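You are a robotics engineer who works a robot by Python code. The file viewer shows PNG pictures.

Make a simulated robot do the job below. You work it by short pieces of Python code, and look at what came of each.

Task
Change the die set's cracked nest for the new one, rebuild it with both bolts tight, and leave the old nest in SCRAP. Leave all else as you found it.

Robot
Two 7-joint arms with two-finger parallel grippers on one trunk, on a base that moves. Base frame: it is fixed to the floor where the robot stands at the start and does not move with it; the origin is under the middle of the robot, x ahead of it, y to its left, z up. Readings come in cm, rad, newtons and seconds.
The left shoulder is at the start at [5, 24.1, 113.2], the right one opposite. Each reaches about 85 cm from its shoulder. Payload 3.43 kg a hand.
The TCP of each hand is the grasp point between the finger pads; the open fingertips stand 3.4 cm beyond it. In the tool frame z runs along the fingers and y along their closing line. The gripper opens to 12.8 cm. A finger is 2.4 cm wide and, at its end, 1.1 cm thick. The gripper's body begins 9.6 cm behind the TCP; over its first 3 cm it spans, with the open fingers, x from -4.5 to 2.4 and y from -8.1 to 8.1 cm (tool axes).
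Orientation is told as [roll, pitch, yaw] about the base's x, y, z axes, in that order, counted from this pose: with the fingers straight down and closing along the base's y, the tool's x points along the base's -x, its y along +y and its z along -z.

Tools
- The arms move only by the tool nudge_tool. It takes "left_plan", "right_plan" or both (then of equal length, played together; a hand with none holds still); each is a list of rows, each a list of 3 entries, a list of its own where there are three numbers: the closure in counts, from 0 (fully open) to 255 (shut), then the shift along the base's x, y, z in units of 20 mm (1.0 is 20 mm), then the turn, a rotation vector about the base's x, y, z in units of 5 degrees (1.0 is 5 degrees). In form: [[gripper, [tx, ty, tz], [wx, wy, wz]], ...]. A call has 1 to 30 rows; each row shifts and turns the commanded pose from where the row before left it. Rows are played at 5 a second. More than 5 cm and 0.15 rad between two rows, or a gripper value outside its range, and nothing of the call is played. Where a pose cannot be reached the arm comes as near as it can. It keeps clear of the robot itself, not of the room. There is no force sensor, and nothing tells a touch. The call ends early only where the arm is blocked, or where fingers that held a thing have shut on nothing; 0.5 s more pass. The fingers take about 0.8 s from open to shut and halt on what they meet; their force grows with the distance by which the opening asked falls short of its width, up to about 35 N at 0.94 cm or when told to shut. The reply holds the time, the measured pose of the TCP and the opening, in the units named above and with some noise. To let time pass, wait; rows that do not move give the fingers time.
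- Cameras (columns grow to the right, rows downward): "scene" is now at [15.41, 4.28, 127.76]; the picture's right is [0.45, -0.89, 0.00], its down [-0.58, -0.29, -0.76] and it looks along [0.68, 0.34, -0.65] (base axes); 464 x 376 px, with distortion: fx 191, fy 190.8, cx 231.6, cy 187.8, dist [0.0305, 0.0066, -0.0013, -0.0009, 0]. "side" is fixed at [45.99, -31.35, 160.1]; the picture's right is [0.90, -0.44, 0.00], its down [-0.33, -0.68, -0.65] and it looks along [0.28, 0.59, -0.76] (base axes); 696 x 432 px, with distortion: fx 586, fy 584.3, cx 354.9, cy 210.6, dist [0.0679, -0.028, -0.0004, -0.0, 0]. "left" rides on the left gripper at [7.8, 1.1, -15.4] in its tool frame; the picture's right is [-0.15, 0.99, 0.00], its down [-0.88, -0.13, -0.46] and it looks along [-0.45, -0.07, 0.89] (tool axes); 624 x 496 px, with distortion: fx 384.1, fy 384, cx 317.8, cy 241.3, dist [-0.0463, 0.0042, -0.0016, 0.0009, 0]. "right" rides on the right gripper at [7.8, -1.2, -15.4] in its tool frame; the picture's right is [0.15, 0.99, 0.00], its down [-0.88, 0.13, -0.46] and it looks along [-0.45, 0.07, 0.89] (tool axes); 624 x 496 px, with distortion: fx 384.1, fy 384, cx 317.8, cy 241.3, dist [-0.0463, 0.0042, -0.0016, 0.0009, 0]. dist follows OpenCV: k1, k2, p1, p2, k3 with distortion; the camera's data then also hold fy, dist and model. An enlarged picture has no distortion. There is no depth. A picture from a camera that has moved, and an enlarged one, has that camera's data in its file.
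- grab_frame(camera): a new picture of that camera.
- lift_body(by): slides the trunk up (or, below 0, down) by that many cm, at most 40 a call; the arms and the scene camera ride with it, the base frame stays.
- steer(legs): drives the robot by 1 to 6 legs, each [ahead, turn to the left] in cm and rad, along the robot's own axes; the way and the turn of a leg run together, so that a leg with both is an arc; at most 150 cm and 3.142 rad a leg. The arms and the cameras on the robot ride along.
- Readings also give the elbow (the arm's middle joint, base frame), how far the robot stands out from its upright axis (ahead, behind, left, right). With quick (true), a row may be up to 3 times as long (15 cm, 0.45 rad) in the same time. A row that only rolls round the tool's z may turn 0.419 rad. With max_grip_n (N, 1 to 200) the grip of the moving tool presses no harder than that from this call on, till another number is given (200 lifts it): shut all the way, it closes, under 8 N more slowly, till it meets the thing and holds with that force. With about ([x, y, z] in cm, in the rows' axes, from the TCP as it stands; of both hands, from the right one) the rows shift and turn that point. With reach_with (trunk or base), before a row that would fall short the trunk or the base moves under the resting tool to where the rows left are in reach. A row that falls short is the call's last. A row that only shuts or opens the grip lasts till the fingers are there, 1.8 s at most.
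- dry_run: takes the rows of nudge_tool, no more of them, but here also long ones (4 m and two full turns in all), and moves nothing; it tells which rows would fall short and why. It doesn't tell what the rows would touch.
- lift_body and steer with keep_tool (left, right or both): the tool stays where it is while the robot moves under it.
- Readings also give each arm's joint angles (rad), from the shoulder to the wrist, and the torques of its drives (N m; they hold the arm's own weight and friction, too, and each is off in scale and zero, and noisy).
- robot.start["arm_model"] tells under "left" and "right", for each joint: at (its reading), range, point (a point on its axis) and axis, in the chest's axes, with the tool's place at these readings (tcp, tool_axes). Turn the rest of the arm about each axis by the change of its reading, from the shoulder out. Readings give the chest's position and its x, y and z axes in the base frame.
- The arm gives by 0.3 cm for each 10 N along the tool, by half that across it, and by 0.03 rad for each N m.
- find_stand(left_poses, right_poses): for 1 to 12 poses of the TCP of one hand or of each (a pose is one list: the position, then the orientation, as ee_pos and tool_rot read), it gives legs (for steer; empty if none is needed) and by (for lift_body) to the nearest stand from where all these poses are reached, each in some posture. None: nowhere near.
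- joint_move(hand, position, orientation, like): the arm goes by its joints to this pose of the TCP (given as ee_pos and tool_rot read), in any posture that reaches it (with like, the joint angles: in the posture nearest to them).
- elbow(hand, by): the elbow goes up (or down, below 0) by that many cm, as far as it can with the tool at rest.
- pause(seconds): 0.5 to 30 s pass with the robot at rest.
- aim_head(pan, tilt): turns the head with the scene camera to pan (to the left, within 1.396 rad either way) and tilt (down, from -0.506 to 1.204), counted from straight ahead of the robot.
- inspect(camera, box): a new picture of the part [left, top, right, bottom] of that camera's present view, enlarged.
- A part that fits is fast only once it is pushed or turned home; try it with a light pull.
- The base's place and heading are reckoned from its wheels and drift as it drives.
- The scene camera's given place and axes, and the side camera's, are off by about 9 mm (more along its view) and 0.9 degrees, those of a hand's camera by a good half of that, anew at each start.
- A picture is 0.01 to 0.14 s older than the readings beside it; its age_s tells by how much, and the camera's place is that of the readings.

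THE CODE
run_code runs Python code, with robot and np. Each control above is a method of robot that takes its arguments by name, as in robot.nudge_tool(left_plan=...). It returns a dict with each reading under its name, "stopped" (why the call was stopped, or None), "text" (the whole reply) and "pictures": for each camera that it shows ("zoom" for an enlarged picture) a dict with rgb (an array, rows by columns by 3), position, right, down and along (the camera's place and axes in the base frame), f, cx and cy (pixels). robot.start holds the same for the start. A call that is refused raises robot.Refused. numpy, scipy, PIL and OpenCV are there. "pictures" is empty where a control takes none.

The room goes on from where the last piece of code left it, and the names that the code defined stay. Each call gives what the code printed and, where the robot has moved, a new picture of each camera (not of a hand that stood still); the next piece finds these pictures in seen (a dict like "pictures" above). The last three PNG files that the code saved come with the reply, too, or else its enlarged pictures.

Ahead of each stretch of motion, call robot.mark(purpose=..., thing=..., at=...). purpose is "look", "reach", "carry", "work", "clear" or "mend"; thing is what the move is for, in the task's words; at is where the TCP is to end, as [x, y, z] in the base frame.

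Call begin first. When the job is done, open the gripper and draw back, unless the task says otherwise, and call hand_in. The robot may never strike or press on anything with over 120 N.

Request:
begin()

```text
The code runs in /workdir/runs/start0.
t: 0.0
left_ee_pos: [38.56, 48.41, 96.91]
left_tool_rot: [0.0, 0.0, 0.003]
left_opening: 12.8
left_joint angles: [-0.347, 1.778, 0.417, 1.751, 1.775, -1.597, 0.262]
left_joint torques: [10.26, 12.27, 4.76, -1.41, -0.31, 0.09, -0.07]
left_elbow: [9.3, 54.4, 119.53]
right_ee_pos: [36.91, 4.9, 98.41]
right_tool_rot: [0.001, 0.0, 0.0]
right_opening: 12.8
right_joint angles: [1.487, 0.03, -1.206, 1.663, 1.517, -1.937, 1.609]
right_joint torques: [12.74, -0.22, 5.56, 0.28, 0.04, -0.11, -0.05]
right_elbow: [35.79, -23.07, 111.22]
trunk travel left (down, up): [-30.3, 9.8]
robot x, y, heading: [-0.26, 0.01, 0.001]
stands out: [43.1, 28.0, 60.4, 30.0]
chest position: [-0.04, 0.06, 113.12]
chest axes: [[1.0, 0.0, 0.0], [0.0, 1.0, 0.0], [0.0, 0.0, 1.0]]
head pan, tilt: [0.471, 0.707]
at 0 s; pictures: scene, right, left, side
```

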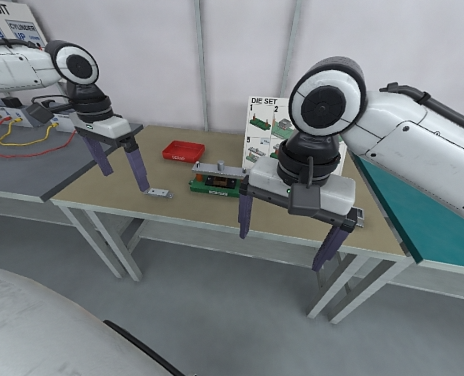

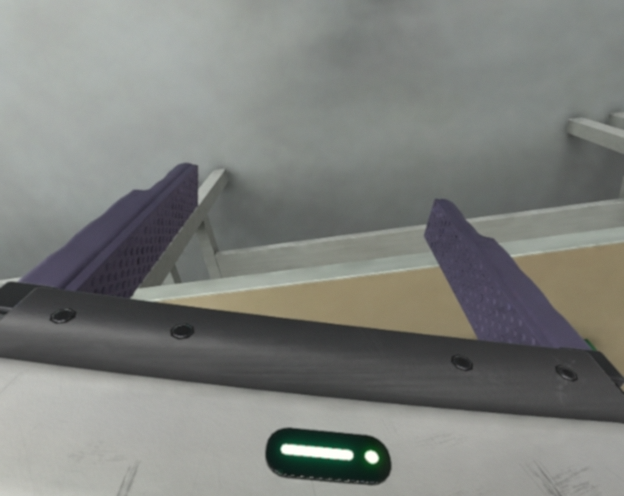

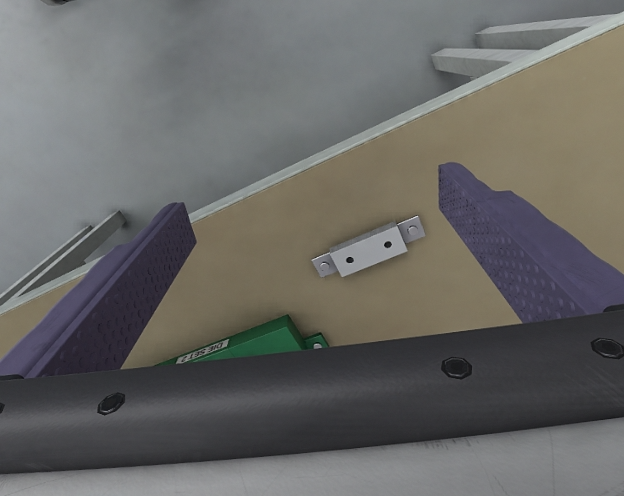

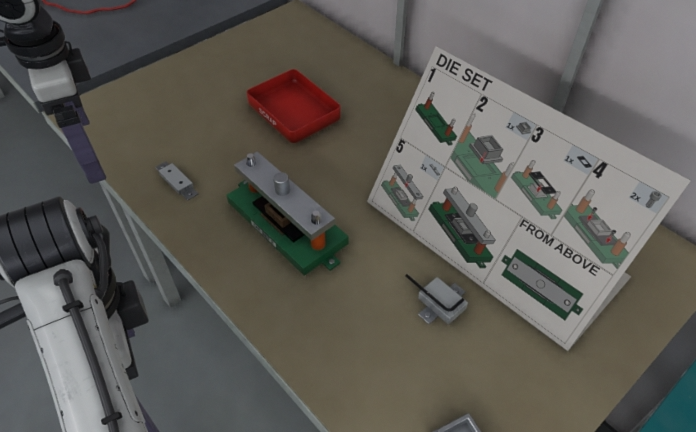

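```python
from PIL import Image
import cv2
def save(p,name):
    Image.fromarray(np.asarray(p['rgb']).astype(np.uint8)).save(name)
r=robot.inspect(camera="side",box=[360,40,696,360]); save(r['pictures']['zoom'],'a.png'); print(r['text'])
print({k:v for k,v in r['pictures']['zoom'].items() if k!='rgb'}, r['pictures']['zoom']['rgb'].shape)
r=robot.inspect(camera="side",box=[210,130,370,290]); save(r['pictures']['zoom'],'b.png')
r=robot.inspect(camera="side",box=[390,260,490,340]); save(r['pictures']['zoom'],'c.png')
print(robot.start.keys()); print(robot.start['arm_model'])
```

```text
1.36 times; it has an f, cx and cy of its own
{'position': array([ 45.99, -31.35, 160.1 ]), 'right': array([ 0.9002, -0.4354,  0.    ]), 'down': array([-0.3308, -0.684 , -0.6502]), 'along': array([ 0.2831,  0.5853, -0.7598]), 'f': 796.7, 'cx': 212.5, 'cy': 231.2, 'age_s': 0.031} (434, 696, 3)
dict_keys(['stopped', 'text', 't', 'left_ee_pos', 'left_tool_rot', 'left_opening', 'left_joint angles', 'left_joint torques', 'left_elbow', 'right_ee_pos', 'right_tool_rot', 'right_opening', 'right_joint angles', 'right_joint torques', 'right_elbow', 'trunk travel left (down, up)', 'robot x, y, heading', 'stands out', 'chest position', 'chest axes', 'head pan, tilt', 'pictures', 'arm_model'])
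{'left': {'at': [-0.34662, 1.77884, 0.41731, 1.75091, 1.77448, -1.5975, 0.26197], 'range': [[-1.15192, 2.96706], [-0.40143, 2.56563], [-2.56563, 2.56563], [0.03491, 2.51327], [-2.86234, 2.86234], [-2.00713, 2.00713], [-3.00197, 3.00197]], 'point': [[5.0, 17.68, 0.0], [5.0, 24.12, 0.0], [5.65, 33.21, 1.81], [9.16, 54.28, 6.15], [18.93, 53.7, 6.81], [38.63, 48.44, 7.35], [38.63, 48.44, 1.85]], 'axis': [[0.0, -1.0, 0.0], [0.9405, 0.0, -0.3397], [-0.0702, -0.9784, -0.1943], [0.0774, 0.1888, -0.979], [-0.9658, 0.2577, -0.0267], [-0.2578, -0.9662, -0.0002], [-0.0001, -0.0002, 1.0]], 'slides': [False, False, False, False, False, False, False], 'tcp': [38.64, 48.45, -16.25], 'tool_axes': [[-1.0, -0.0011, -0.0001], [-0.0011, 1.0, 0.0002], [0.0001, 0.0002, -1.0]]}, 'right': {'at': [1.48702, 0.02915, -1.20672, 1.66295, 1.51652, -1.93766, 1.60832], 'range': [[-1.15192, 2.96706], [-0.40143, 2.56563], [-2.56563, 2.56563], [0.03491, 2.51327], [-2.86234, 2.86234], [-2.00713, 2.00713], [-3.00197, 3.00197]], 'point': [[5.0, -17.67, 0.0], [5.0, -24.11, 0.0], [14.26, -24.39, -0.78], [35.99, -23.15, -1.89], [37.65, -14.08, 1.46], [36.94, 4.95, 8.78], [36.93, 4.95, 3.28]], 'axis': [[0.0, -1.0, 0.0], [-0.0836, 0.0, -0.9965], [0.9961, -0.0291, -0.0836], [0.0678, -0.356, 0.932], [-0.035, 0.9328, 0.3588], [0.9993, 0.0376, -0.0002], [-0.0002, 0.0001, -1.0]], 'slides': [False, False, False, False, False, False, False], 'tcp': [36.93, 4.95, -14.82], 'tool_axes': [[-1.0, 0.0, 0.0002], [0.0, 1.0, 0.0001], [-0.0002, 0.0001, -1.0]]}}
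at 0 s; pictures: a.png, b.png, c.png
```

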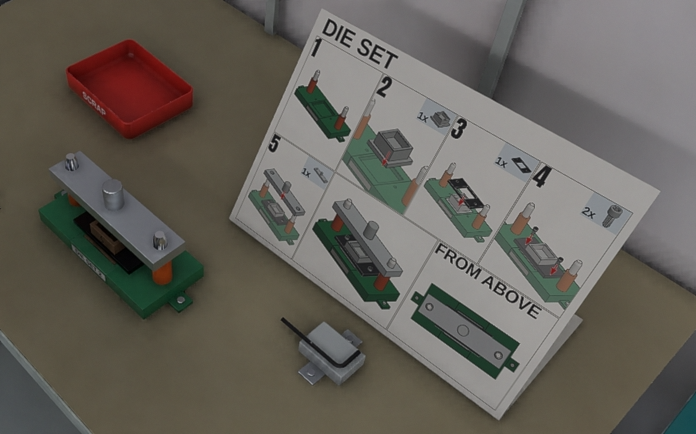

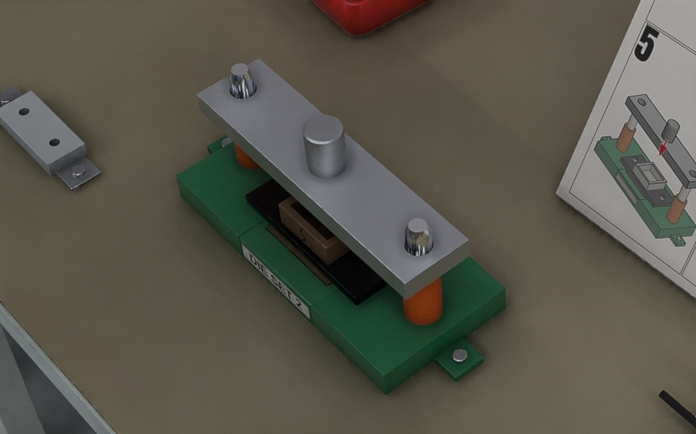

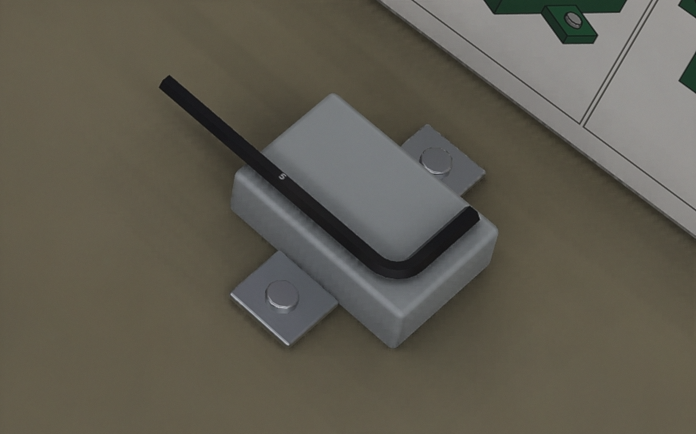

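```python
def zoom(cam,box,name):
    r=robot.inspect(camera=cam,box=box); p=r['pictures']['zoom']; save(p,name); return p
zoom("side",[400,60,540,200],'a.png')
zoom("side",[500,120,680,280],'b.png')
zoom("side",[370,140,510,275],'c.png');
```

```text
at 0 s; pictures: a.png, b.png, c.png
```

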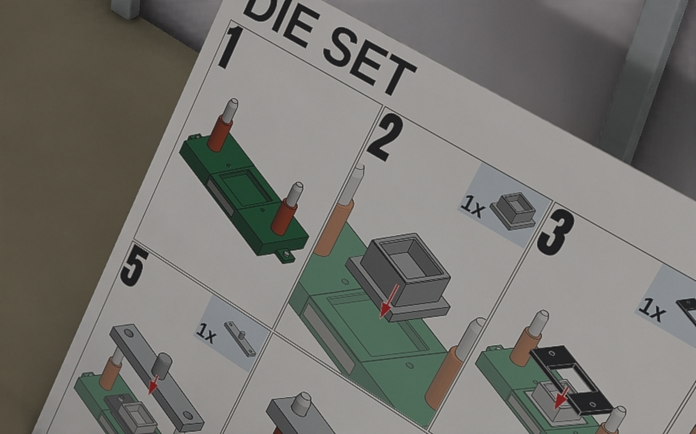

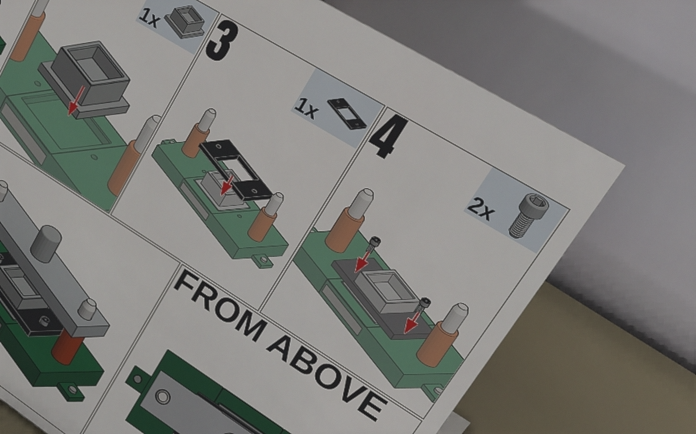

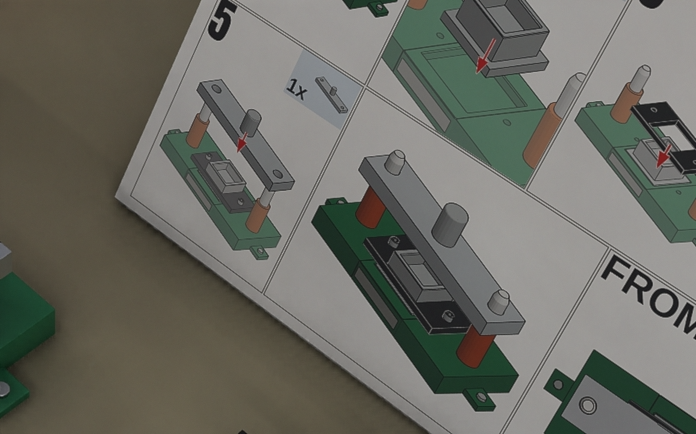

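```python
zoom("side",[400,380,510,432],'a.png')
zoom("scene",[140,130,260,210],'b.png')
zoom("scene",[320,180,400,250],'c.png');
```

```text
at 0 s; pictures: a.png, b.png, c.png
```

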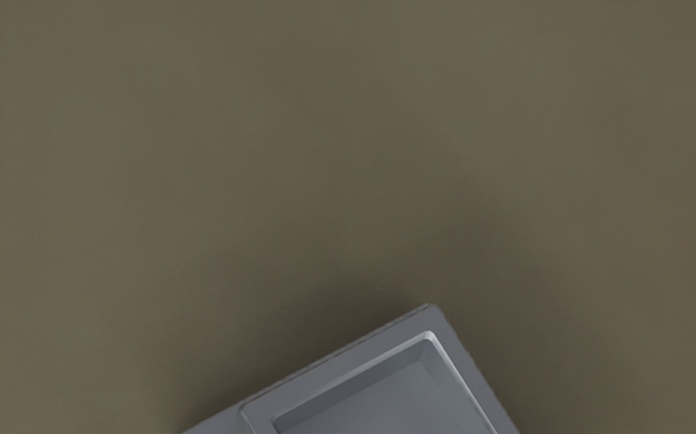

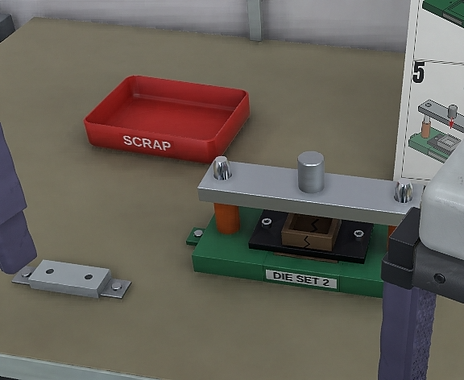

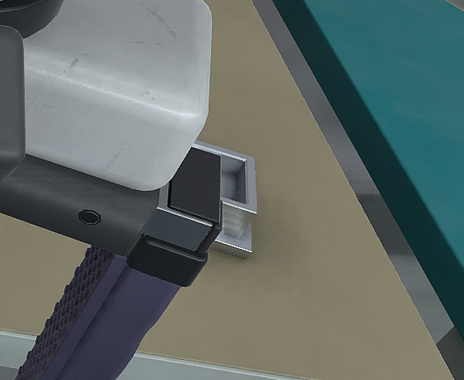

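```python
S0=robot.start['pictures']
for c in S0: print(c,{k:v for k,v in S0[c].items() if k!='rgb'})
zA=zoom("scene",[180,150,260,205],'a.png')
zB=zoom("side",[220,140,355,280],'b.png')
zC=zoom("left",[300,200,440,300],'c.png')
for z in (zA,zB,zC): print({k:v for k,v in z.items() if k!='rgb'}, z['rgb'].shape)
```

```text
scene {'position': array([ 15.41,   4.28, 127.76]), 'right': array([ 0.4537, -0.8911,  0.    ]), 'down': array([-0.5789, -0.2948, -0.7602]), 'along': array([ 0.6775,  0.3449, -0.6496]), 'f': 191.0, 'cx': 231.6, 'cy': 187.8, 'fy': 190.8, 'dist': array([ 0.0305,  0.0066, -0.0013, -0.0009,  0.    ]), 'model': 'radial', 'age_s': 0.02}
right {'position': array([ 29.12,   3.89, 113.71]), 'right': array([-1.455e-01,  9.893e-01,  4.000e-04]), 'down': array([0.8806, 0.1294, 0.456 ]), 'along': array([ 0.4511,  0.0667, -0.89  ]), 'f': 384.1, 'cx': 317.8, 'cy': 241.3, 'fy': 384.0, 'dist': array([-0.0463,  0.0042, -0.0016,  0.0009,  0.    ]), 'model': 'radial', 'age_s': 0.024}
left {'position': array([ 30.78,  49.5 , 112.43]), 'right': array([0.1464, 0.9892, 0.0015]), 'down': array([ 0.8806, -0.131 ,  0.4554]), 'along': array([ 0.4506, -0.0653, -0.8903]), 'f': 384.1, 'cx': 317.8, 'cy': 241.3, 'fy': 384.0, 'dist': array([-0.0463,  0.0042, -0.0016,  0.0009,  0.    ]), 'model': 'radial', 'age_s': 0.045}
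side {'position': array([ 45.99, -31.35, 160.1 ]), 'right': array([ 0.9002, -0.4354,  0.    ]), 'down': array([-0.3308, -0.684 , -0.6502]), 'along': array([ 0.2831,  0.5853, -0.7598]), 'f': 586.0, 'cx': 354.9, 'cy': 210.6, 'fy': 584.3, 'dist': array([ 0.0679, -0.028 , -0.0004, -0.    ,  0.    ]), 'model': 'radial', 'age_s': 0.031}
{'position': array([ 15.41,   4.28, 127.76]), 'right': array([ 0.4537, -0.8911,  0.    ]), 'down': array([-0.5789, -0.2948, -0.7602]), 'along': array([ 0.6775,  0.3449, -0.6496]), 'f': 1109.5, 'cx': 298.8, 'cy': 249.6, 'age_s': 0.02} (380, 464, 3)
{'position': array([ 45.99, -31.35, 160.1 ]), 'right': array([ 0.9002, -0.4354,  0.    ]), 'down': array([-0.3308, -0.684 , -0.6502]), 'along': array([ 0.2831,  0.5853, -0.7598]), 'f': 1814.0, 'cx': 555.8, 'cy': 218.8, 'age_s': 0.031} (434, 696, 3)
{'position': array([ 30.78,  49.5 , 112.43]), 'right': array([0.1464, 0.9892, 0.0015]), 'down': array([ 0.8806, -0.131 ,  0.4554]), 'along': array([ 0.4506, -0.0653, -0.8903]), 'f': 1703.4, 'cx': 79.2, 'cy': 209.0, 'age_s': 0.045} (497, 624, 3)
at 0 s; pictures: a.png, b.png, c.png
```

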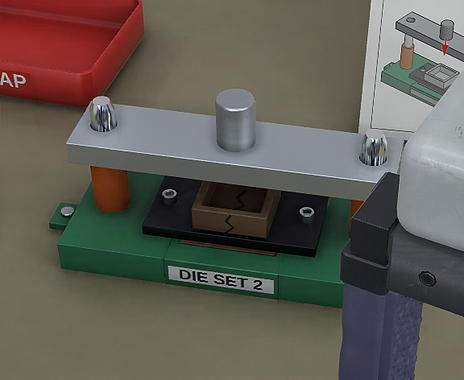

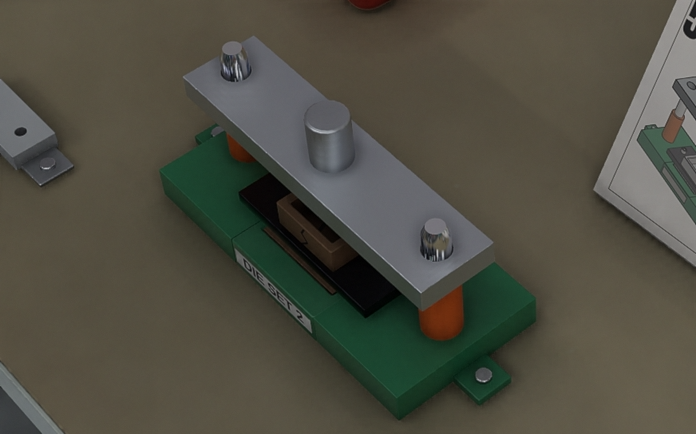

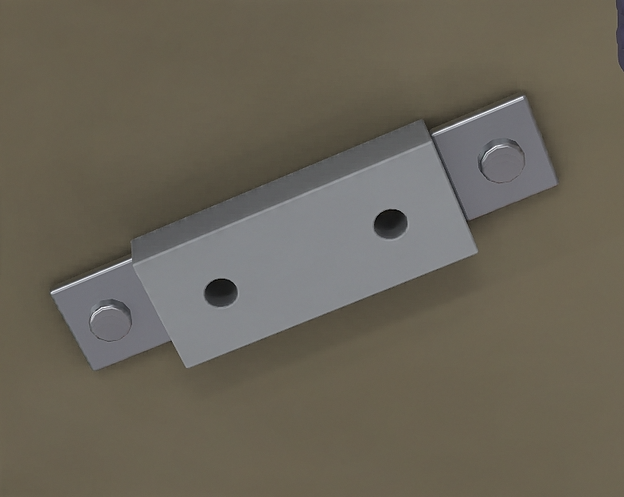

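```python
np.set_printoptions(precision=3,suppress=True,linewidth=150)
def ray(p,u,v):
    f=p['f']; fy=p.get('fy',f)
    if 'dist' in p and p['dist'] is not None:
        K=np.array([[f,0,p['cx']],[0,fy,p['cy']],[0,0,1.]])
        x,y=cv2.undistortPoints(np.array([[[u,v]]],float),K,np.array(p['dist'],float))[0,0]
    else:
        x=(u-p['cx'])/f; y=(v-p['cy'])/fy
    d=x*np.array(p['right'])+y*np.array(p['down'])+np.array(p['along'])
    return np.array(p['position'],float), d/np.linalg.norm(d)
def proj(p,X):
    X=np.atleast_2d(np.array(X,float))-np.array(p['position'])
    c=np.stack([X@p['right'],X@p['down'],X@p['along']],1)
    f=p['f']; fy=p.get('fy',f)
    K=np.array([[f,0,p['cx']],[0,fy,p['cy']],[0,0,1.]])
    d=np.array(p['dist'],float) if 'dist' in p else np.zeros(5)
    return cv2.projectPoints(c,np.zeros(3),np.zeros(3),K,d)[0][:,0]
def tri(*obs):
    A=np.zeros((3,3));b=np.zeros(3);R=[]
    for p,u,v in obs:
        o,d=ray(p,u,v);M=np.eye(3)-np.outer(d,d);A+=M;b+=M@o;R.append((o,d))
    X=np.linalg.solve(A,b)
    return X,[round(float(np.linalg.norm(np.cross(X-o,d))),2) for o,d in R]
def onz(p,u,v,z):
    o,d=ray(p,u,v); return o+d*(z-o[2])/d[2]
print('post L',tri((zA,101,101),(zB,232,48)))
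print('post R',tri((zA,375,133),(zB,436,226)))
print('shank',tri((zA,235,99),(zB,328,115)))
print('top FL',tri((zA,67,142),(zB,183,76)))
print('base FL top',tri((zA,58,246),(zB,160,169)))
print('base FL bot',tri((zA,61,268),(zB,164,193)))
zD=zoom("side",[140,150,220,210],'a.png')
zE=zoom("scene",[135,175,185,210],'b.png')
zF=zoom("side",[395,265,485,335],'c.png')
```

```text
post L (array([61.311, 41.244, 90.436]), [0.04, 0.04])
post R (array([66.515, 25.112, 89.846]), [0.1, 0.1])
shank (array([63.97 , 33.272, 91.387]), [0.03, 0.03])
top FL (array([58.476, 41.964, 88.89 ]), [0.07, 0.07])
base FL top (array([56.029, 41.935, 82.443]), [0.08, 0.08])
base FL bot (array([55.913, 41.86 , 80.616]), [0.18, 0.18])
at 0 s; pictures: a.png, b.png, c.png
```

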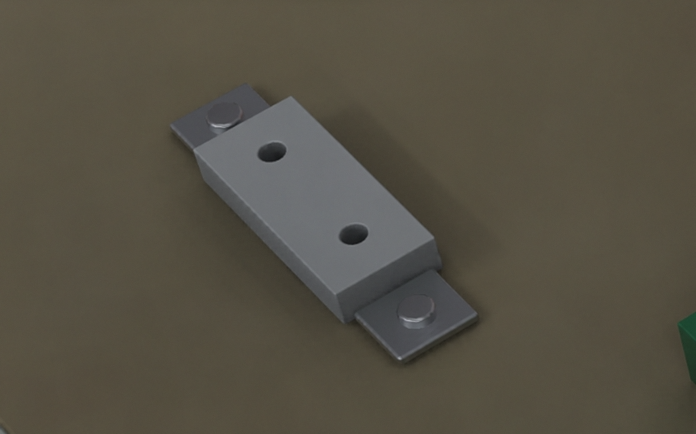

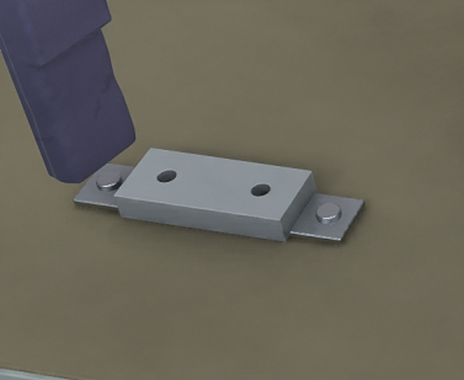

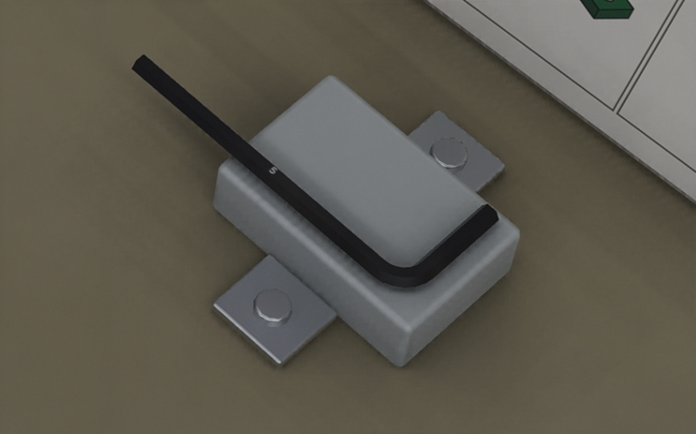

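```python
print('hole L',tri((zD,271.5,152),(zE,166.5,176.5),(zC,390.5,223.5)), tri((zD,271.5,152),(zE,166.5,176.5)),tri((zD,271.5,152),(zC,390.5,223.5)))
print('hole R',tri((zD,353,234),(zE,260,190.5),(zC,221,292.5)), tri((zD,353,234),(zE,260,190.5)),tri((zD,353,234),(zC,221,292.5)))
print('tab corner',tri((zD,400,360),(zE,342,238),(zC,51,292)))
for z in (80.0,):
  print('key tip',onz(zF,137,61,z+2.3),'corner',onz(zF,402,285,z+2.3),'short',onz(zF,492,211,z+2.3))
  print('block',[onz(zF,u,v,z+2) for u,v in [(330,76),(520,231),(405,328),(217,168)]], onz(zF,401,367,z))
  s=S0['side']
  print('scrap',[onz(s,u,v,z+2.5) for u,v in [(247,91),(293,69),(341,106),(295,131)]])
  print('table edge',[onz(s,u,v,z) for u,v in [(105,186),(318,430),(80,95),(290,3),(694,300),(600,430)]])
  print('sheet',[onz(s,u,v,z) for u,v in [(368,202),(568,349),(630,277)]])
  print('nest',onz(s,461,416,z+2.5), onz(S0['scene'],363,210,z+2.5))
  print('base', [onz(zB,u,v,82.3) for u,v in [(160,169),(398,397),(537,297)]])
  print('scene table edge',[onz(S0['scene'],u,v,z) for u,v in [(52,199),(230,229),(412,259)]])
```

```text
hole L (array([48.5  , 53.431, 81.224]), [0.1, 0.64, 0.58]) (array([48.426, 52.359, 82.297]), [0.15, 0.15]) (array([48.327, 53.683, 80.705]), [0.18, 0.18])
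hole R (array([49.661, 49.768, 81.085]), [0.11, 0.61, 0.54]) (array([49.563, 48.812, 82.109]), [0.15, 0.15]) (array([49.487, 49.958, 80.637]), [0.16, 0.16])
tab corner (array([49.68 , 46.043, 80.08 ]), [0.17, 0.67, 0.54])
key tip [76.402 12.891 82.3  ] corner [79.043  4.26  82.3  ] short [82.184  5.094 82.3  ]
block [array([80.769, 10.489, 82.   ]), array([82.636,  4.438, 82.   ]), array([78.599,  3.334, 82.   ]), array([76.758,  9.333, 82.   ])] [78.76   3.322 80.   ]
scrap [array([68.939, 68.134, 82.5  ]), array([80.51 , 71.092, 82.5  ]), array([84.674, 55.181, 82.5  ]), array([73.294, 52.178, 82.5  ])]
table edge [array([36.945, 55.806, 80.   ]), array([54.286, -2.74 , 80.   ]), array([37.343, 84.988, 80.   ]), array([ 91.369, 100.507,  80.   ]), array([115.509,  -9.343,  80.   ]), array([ 88.53 , -19.015,  80.   ])]
sheet [array([78.884, 31.176, 80.   ]), array([92.47 , -7.771, 80.   ]), array([109.745,  -1.823,  80.   ])]
nest [ 71.903 -10.187  82.5  ] [ 71.805 -13.756  82.5  ]
base [array([56.032, 41.955, 82.3  ]), array([62.264, 21.165, 82.3  ]), array([71.617, 23.983, 82.3  ])]
scene table edge [array([31.293, 82.738, 80.   ]), array([47.623, 21.226, 80.   ]), array([ 60.989, -25.526,  80.   ])]
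at 0 s; pictures: none, as the robot has not moved
```

```python
th=np.radians(16.7); nv=np.array([np.cos(th),np.sin(th),0]); tv=np.array([-np.sin(th),np.cos(th),0])
def nt(X): return np.array([X@nv,X@tv,X[2]])
for nm,u,v,z in [('boltL',169,194,83.5),('boltR',307,212,83.5),('nestFL',191,205,84.3),('nestFR',268,216,84.3),('nestFLb',193,227,82.9),('nestFRb',267,237,82.9),('clFL',141,224,82.9),('clFR',316,250,82.9),('clFLb',142,233,82.3),('flangeL',179,242,82.3),('flangeR',276,256,82.3)]:
    print(nm,nt(onz(zA,u,v,z)))
print(nt(np.array([61.311, 41.244, 90.436])),nt(np.array([66.515, 25.112, 89.846])))
zoom("side",[55,115,135,195],'a.png')
zoom("left",[400,140,540,280],'b.png')
p=zoom("side",[398,268,470,318],'c.png')
im=np.asarray(p['rgb']).astype(float); im=np.clip((im/255)**0.5*255*1.2,0,255).astype(np.uint8); Image.fromarray(im).resize((1392,868),Image.LANCZOS).save('c.png')
```

```text
boltL [70.939 18.243 83.5  ]
boltR [70.692  9.06  83.5  ]
nestFL [69.092 16.234 84.3  ]
nestFR [68.873 11.219 84.3  ]
nestFLb [68.626 16.073 82.9  ]
nestFRb [68.493 11.232 82.9  ]
clFL [68.326 19.422 82.9  ]
clFR [67.801  7.98  82.9  ]
clFLb [68.156 19.362 82.3  ]
flangeL [67.711 16.793 82.3  ]
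flangeR [67.476 10.461 82.3  ]
[70.577 21.886 90.436] [70.926  4.939 89.846]
at 0 s; pictures: a.png, b.png, c.png
```

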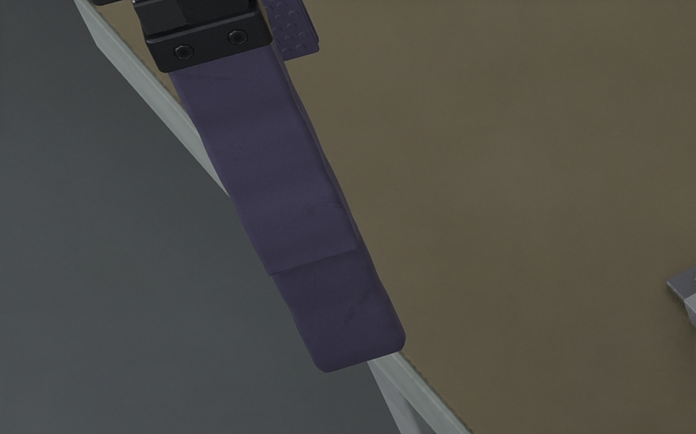

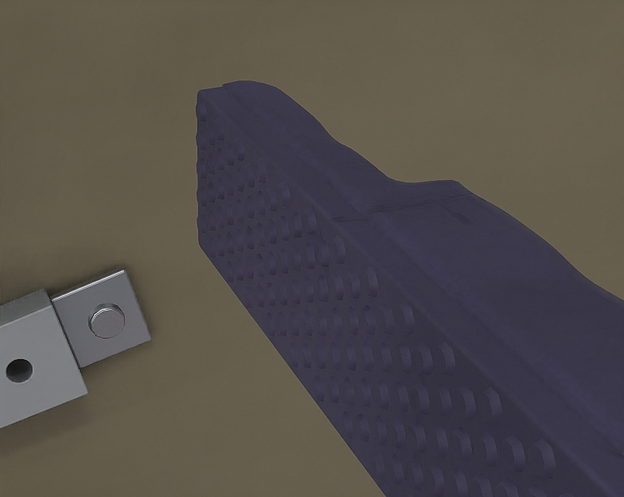

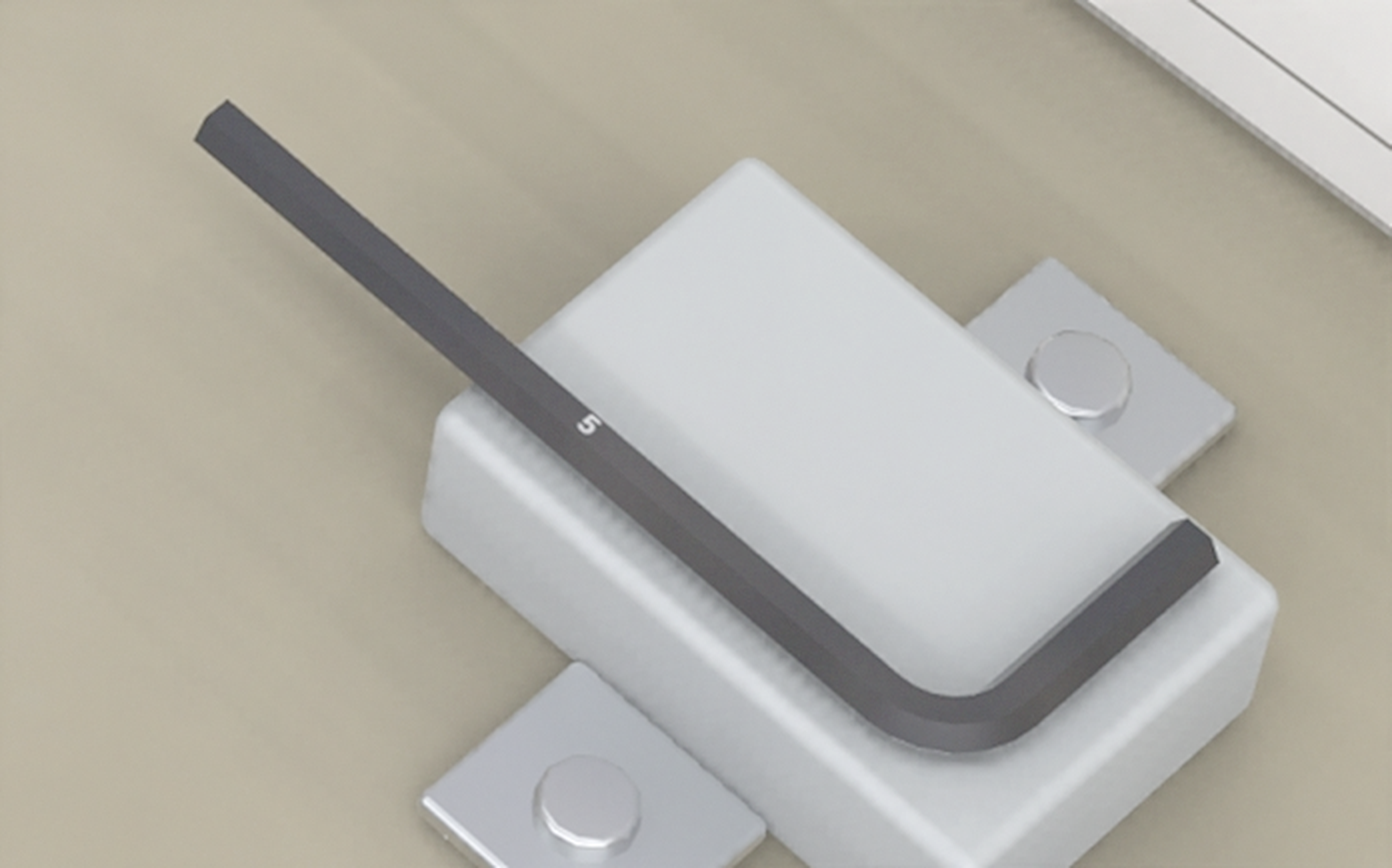

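```python
P=[]
for i in range(8):
    r=robot.grab_frame(camera="left"); p=r['pictures']['left']; P.append(np.r_[p['position'],p['along']*100])
print(r.keys()); print(r['text']); print(np.array(P))
zoom("scene",[60,180,420,376],'a.png')
zoom("scene",[0,0,200,200],'b.png')
try:
    print(robot.dry_run(left_plan=[[0,[0,0,1],[0,0,0]]]))
except Exception as e: print(e)
```

```text
dict_keys(['stopped', 'text', 'taken', 'pictures'])
taken
[[ 30.78  49.5  112.43  45.06  -6.53 -89.03]
 [ 30.78  49.5  112.43  45.06  -6.53 -89.03]
 [ 30.78  49.5  112.43  45.06  -6.53 -89.03]
 [ 30.78  49.5  112.43  45.06  -6.53 -89.03]
 [ 30.78  49.5  112.43  45.06  -6.53 -89.03]
 [ 30.78  49.5  112.43  45.06  -6.53 -89.03]
 [ 30.78  49.5  112.43  45.06  -6.53 -89.03]
 [ 30.78  49.5  112.43  45.06  -6.53 -89.03]]
{'stopped': None, 'text': 'every row is in reach', 'every row is in reach': '', 'pictures': {}}
at 0 s; pictures: scene, side, a.png, b.png
```

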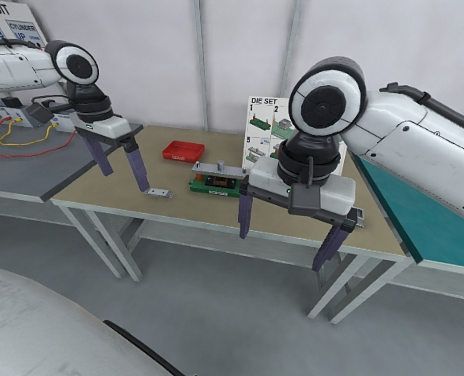

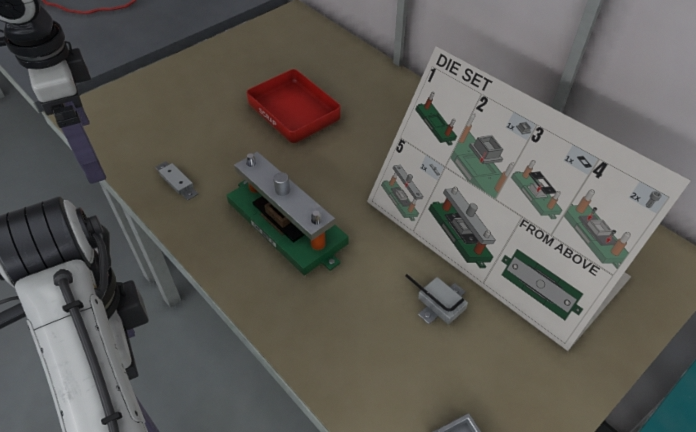

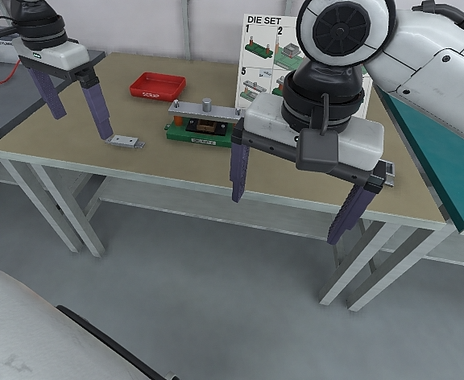

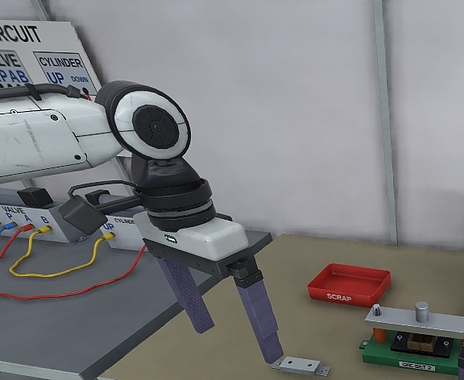

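```python
from scipy.spatial.transform import Rotation as Rot
from scipy.optimize import least_squares
AM=robot.start['arm_model']
R0=np.diag([-1.,1,-1])
def rpy2R(r): return Rot.from_euler('xyz',r).as_matrix()@R0
def R2rpy(R): return Rot.from_matrix(R@R0).as_euler('xyz')
def rv(v): return Rot.from_rotvec(v).as_matrix()
def Rz(a): return rv([0,0,a])
def fk(h,q,full=False):
    m=AM[h];R=np.eye(3);t=np.zeros(3);pts=[];axs=[]
    for i in range(7):
        a=np.array(m['axis'][i]);a=a/np.linalg.norm(a);p=np.array(m['point'][i])
        pts.append(R@p+t);axs.append(R@a)
        Ri=rv(a*(q[i]-m['at'][i])); t=t+R@(p-Ri@p); R=R@Ri
    P=R@np.array(m['tcp'])+t; Rt=R@np.array(m['tool_axes']).T
    return (P,Rt,np.array(pts),np.array(axs)) if full else (P,Rt)
def jac(h,q):
    P,Rt,pts,axs=fk(h,q,True)
    return np.vstack([np.cross(axs,P-pts).T,axs.T])
def ik(h,P,R,q0=None,it=80):
    m=AM[h];rg=np.array(m['range']);q=np.array(m['at'] if q0 is None else q0,float);mid=rg.mean(1);w=(rg[:,1]-rg[:,0])/2
    for k in range(it):
        p,r=fk(h,q);e=np.r_[(P-p)/30,Rot.from_matrix(R@r.T).as_rotvec()];J=jac(h,q);J[:3]/=30
        Ji=J.T@np.linalg.inv(J@J.T+1e-3*np.eye(6));g=-((q-mid)/w)**5*0.3*(k<it-15); g[6]=0
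        dq=Ji@e+(np.eye(7)-Ji@J)@g; dq*=min(1,0.3/np.abs(dq).max())
        q=q+dq; q[6]=(q[6]+np.pi)%(2*np.pi)-np.pi; q[:6]=np.clip(q[:6],rg[:6,0],rg[:6,1])
    p,r=fk(h,q)
    return q,np.linalg.norm(P-p)+30*np.linalg.norm(Rot.from_matrix(R@r.T).as_rotvec())
def Rdown(yaw): return Rz(yaw)@R0
def fromzx(z,x):
    z=np.array(z,float);z/=np.linalg.norm(z);x=np.array(x,float);x-=z*(x@z);x/=np.linalg.norm(x);return np.stack([x,np.cross(z,x),z],1)
D=np.radians
Rkey=fromzx([.433,-.5,-.75],[-.25,-.866,.433])
poses=[('left','top',[70.8,13.5,91],Rdown(D(-90))),('left','topup',[70.8,13.5,97],Rdown(D(-90))),('left','topdown',[72,48,83.6],Rdown(D(-90))),
('left','keyR',[65,9,88.5],Rdown(D(180))),('left','keyR2',[70.8,14.5,88.5],Rdown(D(90))),('left','keyR3',[67,5,88.5],Rdown(D(225))),
('right','boltL',[70.8,18.2,86.4],Rdown(0)),('right','boltR',[70.8,9,86.4],Rdown(0)),('right','hold',[61.7,37.3,84.8],Rdown(0)),('right','holdup',[61.7,37.3,95],Rdown(0)),
('right','new',[64,-33,84.5],Rdown(0)),('right','scrap',[89,34.5,84.5],Rz(D(35))@rv([0,D(-25),0])@R0),('right','key',[75.9,-8.7,84.2],Rkey)]
for (n0,t0,dl,zc) in [(27,12,25,118),(27,18,15,118),(27,25,0,118),(29,14,20,118),(29,14,10,118)]:
    print('stand',n0,t0,dl)
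    Rb=Rz(D(dl))
    for h,nm,P,R in poses:
        Pc=Rb.T@(np.array(P)-[n0,t0,zc]);q,e=ik(h,Pc,Rb.T@R)
        el=Rb@fk(h,q,True)[2][3]+[n0,t0,zc]
        print('  %-5s %-8s err %.1f'%(h,nm,e),np.round(q,2),np.round(el))
```

```text
stand 27 12 25
  left  top      err 53.8 [-1.15  2.57  1.26  1.7   1.78 -1.15 -0.27] [ 37.  60. 128.]
  left  topup    err 51.2 [-1.15  2.57  1.36  1.66  1.87 -1.27 -0.32] [ 37.  60. 129.]
  left  topdown  err 27.0 [-1.15  2.57  0.84  1.33  2.01 -0.98 -1.2 ] [ 37.  61. 128.]
  left  keyR     err 56.8 [-1.15  2.57  1.27  1.88  1.68 -1.11 -1.57] [ 37.  60. 128.]
  left  keyR2    err 53.9 [-1.15  2.57  1.22  1.71  1.75 -1.11  2.87] [ 37.  60. 128.]
  left  keyR3    err 63.8 [-1.15  2.57  1.29  1.84  1.68 -1.1  -0.74] [ 37.  60. 128.]
  right boltL    err 0.0 [ 1.43  0.62 -1.66  1.86  1.41 -1.44  1.69] [ 72. -12. 114.]
  right boltR    err 0.0 [ 1.36  0.93 -1.6   2.07  1.37 -1.46  1.6 ] [ 70. -21. 114.]
  right hold     err 0.0 [ 1.39 -0.04 -1.66  1.35  1.41 -1.45  1.84] [ 68.   8. 112.]
  right holdup   err 0.0 [ 1.66 -0.03 -1.65  1.4   1.67 -1.5   1.86] [ 68.   8. 120.]
  right new      err 0.0 [ 0.72  2.17 -1.55  2.05  1.71 -0.75  0.26] [ 44. -36. 130.]
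  right scrap    err 0.0 [ 1.22  0.19 -1.35  1.05  0.92 -1.19  0.71] [ 70.   1. 108.]
  right key      err 0.0 [ 1.26  1.07 -1.84  2.22  0.7  -1.85  0.26] [ 67. -25. 112.]
stand 27 18 15
  left  top      err 51.7 [-1.15  2.57  1.25  1.69  1.79 -1.15 -0.14] [ 46.  64. 128.]
  left  topup    err 49.1 [-1.15  2.57  1.35  1.65  1.87 -1.27 -0.18] [ 46.  64. 129.]
  left  topdown  err 16.2 [-1.15  2.57  0.78  1.52  1.94 -0.93 -0.96] [ 46.  64. 128.]
  left  keyR     err 56.4 [-1.15  2.57  1.26  1.85  1.69 -1.11 -1.44] [ 46.  64. 128.]
  left  keyR2    err 51.7 [-1.15  2.57  1.21  1.7   1.76 -1.11  3.01] [ 46.  64. 128.]
  left  keyR3    err 63.4 [-1.15  2.57  1.28  1.8   1.7  -1.1  -0.63] [ 46.  64. 128.]
  right boltL    err 0.0 [ 1.44  0.57 -1.67  1.83  1.42 -1.44  1.54] [ 68. -11. 114.]
  right boltR    err 0.0 [ 1.38  0.87 -1.62  2.01  1.38 -1.45  1.42] [ 64. -20. 114.]
  right hold     err 0.0 [ 1.39 -0.07 -1.68  1.44  1.41 -1.45  1.79] [ 66.   8. 112.]
  right holdup   err 0.0 [ 1.67 -0.06 -1.66  1.49  1.68 -1.48  1.8 ] [ 67.   8. 121.]
  right new      err 0.0 [ 0.76  1.96 -1.38  1.84  1.72 -0.95  0.13] [ 39. -34. 125.]
  right scrap    err 0.0 [ 1.22  0.11 -1.36  1.02  0.95 -1.16  0.59] [ 67.   2. 108.]
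  right key      err 0.0 [ 1.19  1.05 -1.73  2.14  0.6  -1.77  0.03] [ 60. -25. 111.]
stand 27 25 0
  left  top      err 46.2 [-1.15  2.57  1.22  1.64  1.82 -1.16 -0.01] [ 57.  64. 128.]
  left  topup    err 43.5 [-1.15  2.57  1.32  1.6   1.88 -1.28 -0.05] [ 57.  64. 129.]
  left  topdown  err 0.8 [-1.15  2.57  0.62  1.78  1.84 -0.82 -0.64] [ 57.  65. 127.]
  left  keyR     err 52.8 [-1.15  2.57  1.23  1.78  1.72 -1.11 -1.33] [ 57.  64. 128.]
  left  keyR2    err 46.1 [-1.15  2.57  1.18  1.66  1.78 -1.11  3.14] [ 57.  64. 128.]
  left  keyR3    err 59.6 [-1.15  2.57  1.24  1.7   1.74 -1.1  -0.55] [ 57.  64. 128.]
  right boltL    err 0.0 [ 1.45  0.42 -1.67  1.7   1.44 -1.44  1.3 ] [ 61. -10. 114.]
  right boltR    err 0.0 [ 1.42  0.69 -1.64  1.83  1.42 -1.44  1.15] [ 57. -17. 114.]
  right hold     err 0.0 [ 1.38 -0.15 -1.7   1.47  1.4  -1.46  1.64] [ 62.   7. 112.]
  right holdup   err 0.0 [ 1.68 -0.15 -1.66  1.52  1.69 -1.48  1.65] [ 62.   7. 121.]
  right new      err 0.0 [ 0.83  1.51 -1.1   1.49  1.55 -1.3  -0.04] [ 35. -30. 116.]
  right scrap    err 0.0 [ 1.24 -0.11 -1.38  0.82  1.03 -1.1   0.34] [ 61.   6. 108.]
  right key      err 0.0 [ 1.17  0.9  -1.63  1.96  0.54 -1.64 -0.25] [ 51. -22. 110.]
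stand 29 14 20
  left  top      err 49.6 [-1.15  2.57  1.26  1.75  1.77 -1.15 -0.18] [ 44.  61. 128.]
  left  topup    err 46.9 [-1.15  2.57  1.36  1.71  1.86 -1.27 -0.22] [ 44.  61. 129.]
  left  topdown  err 17.4 [-1.15  2.57  0.78  1.48  1.96 -0.93 -1.08] [ 44.  62. 128.]
  left  keyR     err 54.0 [-1.15  2.57  1.27  1.92  1.67 -1.11 -1.47] [ 44.  61. 128.]
  left  keyR2    err 49.7 [-1.15  2.57  1.21  1.76  1.74 -1.11  2.96] [ 44.  61. 128.]
  left  keyR3    err 61.0 [-1.15  2.57  1.28  1.87  1.67 -1.11 -0.65] [ 44.  61. 128.]
  right boltL    err 0.0 [ 1.45  0.56 -1.68  1.88  1.41 -1.44  1.69] [ 72. -12. 114.]
  right boltR    err 0.0 [ 1.38  0.87 -1.63  2.1   1.36 -1.46  1.59] [ 69. -21. 114.]
  right hold     err 0.0 [ 1.39 -0.1  -1.68  1.39  1.41 -1.45  1.86] [ 68.   8. 112.]
  right holdup   err 0.0 [ 1.67 -0.1  -1.65  1.44  1.68 -1.49  1.88] [ 69.   8. 121.]
  right new      err 0.0 [ 0.73  2.12 -1.49  2.03  1.69 -0.8   0.23] [ 42. -36. 129.]
  right scrap    err 0.0 [ 1.22  0.14 -1.38  1.09  0.92 -1.19  0.72] [ 70.   1. 108.]
  right key      err 0.0 [ 1.27  1.02 -1.87  2.23  0.68 -1.85  0.24] [ 66. -25. 112.]
stand 29 14 10
  left  top      err 39.0 [-1.15  2.57  1.21  1.75  1.79 -1.16 -0.16] [ 52.  58. 128.]
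  left  topup    err 36.0 [-1.15  2.57  1.32  1.71  1.87 -1.29 -0.2 ] [ 52.  58. 129.]
  left  topdown  err 1.5 [-1.15  2.57  0.58  1.64  1.97 -0.83 -1.01] [ 52.  59. 127.]
  left  keyR     err 44.6 [-1.15  2.57  1.22  1.91  1.69 -1.11 -1.45] [ 52.  58. 128.]
  left  keyR2    err 39.1 [-1.15  2.57  1.16  1.76  1.76 -1.11  2.99] [ 52.  58. 128.]
  left  keyR3    err 51.6 [-1.15  2.57  1.24  1.84  1.7  -1.11 -0.65] [ 52.  58. 128.]
  right boltL    err 0.0 [ 1.46  0.32 -1.69  1.7   1.44 -1.43  1.57] [ 69. -11. 114.]
  right boltR    err 0.0 [ 1.44  0.62 -1.68  1.93  1.4  -1.44  1.5 ] [ 67. -20. 114.]
  right hold     err 0.0 [ 1.34 -0.32 -1.65  1.19  1.37 -1.49  1.7 ] [ 64.   7. 111.]
  right holdup   err 0.0 [ 1.64 -0.31 -1.63  1.25  1.66 -1.52  1.73] [ 64.   7. 120.]
  right new      err 0.0 [ 0.67  1.87 -1.21  1.98  1.59 -1.    0.33] [ 39. -39. 124.]
  right scrap    err 0.0 [ 1.25 -0.17 -1.39  0.75  0.97 -1.11  0.53] [ 65.   3. 109.]
  right key      err 0.0 [ 1.4   0.77 -1.95  2.09  0.75 -1.78  0.2 ] [ 64. -25. 113.]
at 0 s; pictures: none, as the robot has not moved
```

```python
QS=np.array([1.4,0.5,-1.5,1.7,1.45,-1.45,0])
for (n0,t0,dl,zc) in [(27,12,25,118),(27,16,15,118),(28,15,20,118)]:
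    print('stand',n0,t0,dl)
    Rb=Rz(D(dl))
    for h,nm,P,R in poses:
        Pc=Rb.T@(np.array(P)-[n0,t0,zc]);q,e=ik(h,Pc,Rb.T@R,QS)
        el=Rb@fk(h,q,True)[2][3]+[n0,t0,zc]
        print('  %-5s %-8s err %.1f'%(h,nm,e),np.round(q,2),np.round(el))
```

```text
stand 27 12 25
  left  top      err 0.0 [ 1.51 -0.33 -1.62  1.08  1.54 -1.52 -0.6 ] [ 52.  37. 116.]
  left  topup    err 0.0 [ 1.67 -0.33 -1.61  1.08  1.69 -1.56 -0.6 ] [ 52.  37. 121.]
  left  topdown  err 0.0 [ 1.35  0.37 -1.54  1.16  1.4  -1.44 -1.21] [ 44.  57. 111.]
  left  keyR     err 0.0 [ 1.45 -0.37 -1.65  1.26  1.48 -1.5  -1.95] [ 52.  36. 114.]
  left  keyR2    err 0.0 [ 1.45 -0.31 -1.62  1.09  1.48 -1.5   2.54] [ 52.  38. 114.]
  left  keyR3    err 10.3 [ 1.4  -0.4  -1.61  1.03  1.42 -1.54 -1.24] [ 52.  35. 113.]
  right boltL    err 0.0 [ 1.43  0.62 -1.66  1.86  1.41 -1.44  1.69] [ 72. -12. 114.]
  right boltR    err 0.0 [ 1.36  0.93 -1.6   2.07  1.37 -1.46  1.6 ] [ 70. -21. 114.]
  right hold     err 0.0 [ 1.39 -0.04 -1.66  1.35  1.41 -1.45  1.84] [ 68.   8. 112.]
  right holdup   err 0.0 [ 1.66 -0.03 -1.65  1.4   1.67 -1.5   1.86] [ 68.   8. 120.]
  right new      err 0.0 [ 0.75  2.17 -1.56  2.05  1.7  -0.76  0.26] [ 43. -37. 130.]
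  right scrap    err 0.0 [ 1.22  0.19 -1.35  1.05  0.92 -1.18  0.71] [ 70.   1. 108.]
  right key      err 0.0 [ 1.26  1.07 -1.84  2.22  0.7  -1.85  0.26] [ 67. -25. 112.]
stand 27 16 15
  left  top      err 0.0 [ 1.53 -0.22 -1.64  1.19  1.55 -1.5  -0.43] [ 57.  40. 117.]
  left  topup    err 0.0 [ 1.68 -0.22 -1.62  1.19  1.7  -1.54 -0.43] [ 56.  40. 121.]
  left  topdown  err 0.0 [ 1.34  0.61 -1.56  1.45  1.39 -1.43 -0.98] [ 46.  63. 112.]
  left  keyR     err 0.0 [ 1.47 -0.29 -1.66  1.31  1.49 -1.49 -1.8 ] [ 56.  38. 115.]
  left  keyR2    err 0.0 [ 1.47 -0.19 -1.64  1.2   1.49 -1.49  2.71] [ 56.  41. 115.]
  left  keyR3    err 4.3 [ 1.42 -0.4  -1.61  1.05  1.44 -1.52 -1.12] [ 56.  34. 114.]
  right boltL    err 0.0 [ 1.45  0.5  -1.67  1.78  1.43 -1.44  1.56] [ 68. -11. 114.]
  right boltR    err 0.0 [ 1.4   0.8  -1.63  1.98  1.39 -1.45  1.45] [ 65. -20. 114.]
  right hold     err 0.0 [ 1.38 -0.14 -1.67  1.34  1.4  -1.46  1.76] [ 65.   8. 112.]
  right holdup   err 0.0 [ 1.66 -0.13 -1.65  1.39  1.67 -1.5   1.78] [ 66.   8. 121.]
  right new      err 0.0 [ 0.78  1.95 -1.38  1.9   1.67 -0.96  0.21] [ 39. -36. 125.]
  right scrap    err 0.0 [ 1.23  0.03 -1.36  0.92  0.95 -1.14  0.57] [ 66.   3. 108.]
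  right key      err 0.0 [ 1.27  0.97 -1.81  2.12  0.65 -1.79  0.1 ] [ 62. -25. 112.]
stand 28 15 20
  left  top      err 0.0 [ 1.52 -0.29 -1.63  1.16  1.55 -1.51 -0.47] [ 55.  39. 117.]
  left  topup    err 0.0 [ 1.68 -0.29 -1.62  1.16  1.7  -1.54 -0.47] [ 55.  39. 121.]
  left  topdown  err 0.0 [ 1.35  0.51 -1.57  1.38  1.4  -1.43 -1.04] [ 45.  61. 112.]
  left  keyR     err 0.0 [ 1.46 -0.35 -1.66  1.3   1.48 -1.5  -1.84] [ 55.  37. 115.]
  left  keyR2    err 0.0 [ 1.46 -0.26 -1.64  1.18  1.49 -1.49  2.66] [ 55.  40. 115.]
  left  keyR3    err 8.8 [ 1.4  -0.4  -1.61  1.05  1.42 -1.53 -1.14] [ 55.  36. 113.]
  right boltL    err 0.0 [ 1.44  0.59 -1.67  1.88  1.41 -1.44  1.65] [ 71. -12. 114.]
  right boltR    err 0.0 [ 1.37  0.9  -1.62  2.08  1.36 -1.46  1.54] [ 68. -21. 114.]
  right hold     err 0.0 [ 1.39 -0.07 -1.68  1.42  1.41 -1.45  1.85] [ 68.   8. 112.]
  right holdup   err 0.0 [ 1.67 -0.06 -1.66  1.47  1.68 -1.49  1.87] [ 69.   8. 121.]
  right new      err 0.0 [ 0.79  2.09 -1.51  1.98  1.7  -0.85  0.19] [ 41. -35. 128.]
  right scrap    err 0.0 [ 1.22  0.17 -1.37  1.09  0.93 -1.19  0.69] [ 69.   1. 108.]
  right key      err 0.0 [ 1.23  1.07 -1.8   2.21  0.65 -1.83  0.18] [ 65. -25. 112.]
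at 0 s; pictures: none, as the robot has not moved
```

```python
def base(n,t,z): return nv*n+tv*t+np.array([0,0,z])
goal=base(28,14.5,0); gh=th+D(13)
def sim(legs,x=-0.26,y=0.01,h=0.001):
    for d,a in legs:
        c=d*np.sinc(a/2/np.pi); x+=c*np.cos(h+a/2); y+=c*np.sin(h+a/2); h+=a
    return np.array([x,y,h])
mk=lambda v:[[3,v[0]],[v[1],0],[8,v[2]]]
s=least_squares(lambda v:sim(mk(v))-[goal[0],goal[1],gh],[0.8,20,-0.3]); legs=[[float(a),float(b)] for a,b in mk(s.x)]; print(legs)
robot.mark(purpose="reach",thing="die set",at=[float(v) for v in base(54.7,70.4,103)])
r=robot.lift_body(by=6); print(r['text'])
r=robot.steer(legs=legs); print(r['text'])
r=robot.aim_head(pan=-0.2,tilt=0.95); print(r['text']); last=r
```

```text
[[3.0, 0.8402916742630205], [21.095000773710726, 0.0], [8.0, -0.32292888642070466]]
t: 1.3
left_ee_pos: [38.67, 48.46, 102.94]
left_tool_rot: [0.0, 0.0, 0.003]
left_opening: 12.8
left_joint angles: [-0.342, 1.78, 0.412, 1.752, 1.777, -1.597, 0.262]
left_joint torques: [10.8, 13.04, 4.74, -1.59, -0.16, 0.04, -0.09]
left_elbow: [9.19, 54.15, 125.19]
right_ee_pos: [37.02, 4.89, 104.31]
right_tool_rot: [0.001, 0.0, 0.0]
right_opening: 12.8
right_joint angles: [1.489, 0.03, -1.208, 1.663, 1.518, -1.937, 1.609]
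right_joint torques: [13.27, -0.36, 5.8, 0.07, 0.11, -0.22, -0.04]
right_elbow: [36.09, -23.41, 117.18]
trunk travel left (down, up): [-36.3, 3.8]
robot x, y, heading: [-0.26, 0.01, 0.001]
stands out: [43.1, 28.0, 60.4, 29.9]
chest position: [0.16, 0.11, 119.01]
chest axes: [[1.0, 0.0, -0.0001], [0.0, 1.0, -0.0001], [0.0001, 0.0001, 1.0]]
head pan, tilt: [0.471, 0.707]
t: 6.6
left_ee_pos: [33.41, 83.07, 102.96]
left_tool_rot: [-0.001, -0.001, 0.513]
left_opening: 12.8
left_joint angles: [-0.34, 1.782, 0.412, 1.749, 1.778, -1.597, 0.26]
left_joint torques: [10.84, 11.81, 4.85, -1.06, -0.39, 0.09, -0.06]
left_elbow: [4.69, 73.81, 125.27]
right_ee_pos: [53.15, 44.18, 104.4]
right_tool_rot: [0.001, 0.001, 0.509]
right_opening: 12.8
right_joint angles: [1.489, 0.03, -1.206, 1.663, 1.518, -1.937, 1.609]
right_joint torques: [13.2, 0.36, 5.63, 0.26, 0.02, -0.13, -0.05]
right_elbow: [65.92, 19.28, 117.32]
trunk travel left (down, up): [-36.2, 3.9]
robot x, y, heading: [23.06, 21.67, 0.519]
stands out: [43.1, 28.0, 60.4, 30.0]
chest position: [23.29, 21.89, 119.04]
chest axes: [[0.8724, 0.4888, 0.0002], [-0.4888, 0.8724, -0.0001], [-0.0002, 0.0, 1.0]]
head pan, tilt: [0.471, 0.707]
t: 8.0
left_ee_pos: [33.45, 83.09, 102.95]
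left_tool_rot: [-0.001, -0.001, 0.513]
left_opening: 12.8
left_joint angles: [-0.342, 1.782, 0.412, 1.749, 1.778, -1.597, 0.26]
left_joint torques: [10.07, 12.73, 4.69, -1.36, -0.33, 0.11, -0.08]
left_elbow: [4.69, 73.81, 125.27]
right_ee_pos: [53.19, 44.19, 104.4]
right_tool_rot: [0.0, 0.0, 0.511]
right_opening: 12.8
right_joint angles: [1.489, 0.03, -1.206, 1.663, 1.518, -1.937, 1.609]
right_joint torques: [12.73, -0.16, 5.58, 0.31, 0.03, -0.11, -0.06]
right_elbow: [66.07, 19.14, 117.05]
trunk travel left (down, up): [-36.2, 3.9]
robot x, y, heading: [23.07, 21.68, 0.517]
stands out: [43.2, 28.0, 60.4, 30.0]
chest position: [23.32, 21.9, 119.04]
chest axes: [[0.8725, 0.4886, 0.0], [-0.4886, 0.8725, 0.0], [0.0, 0.0, 1.0]]
head pan, tilt: [-0.199, 0.948]
at 8 s; pictures: scene, right, left, side
```

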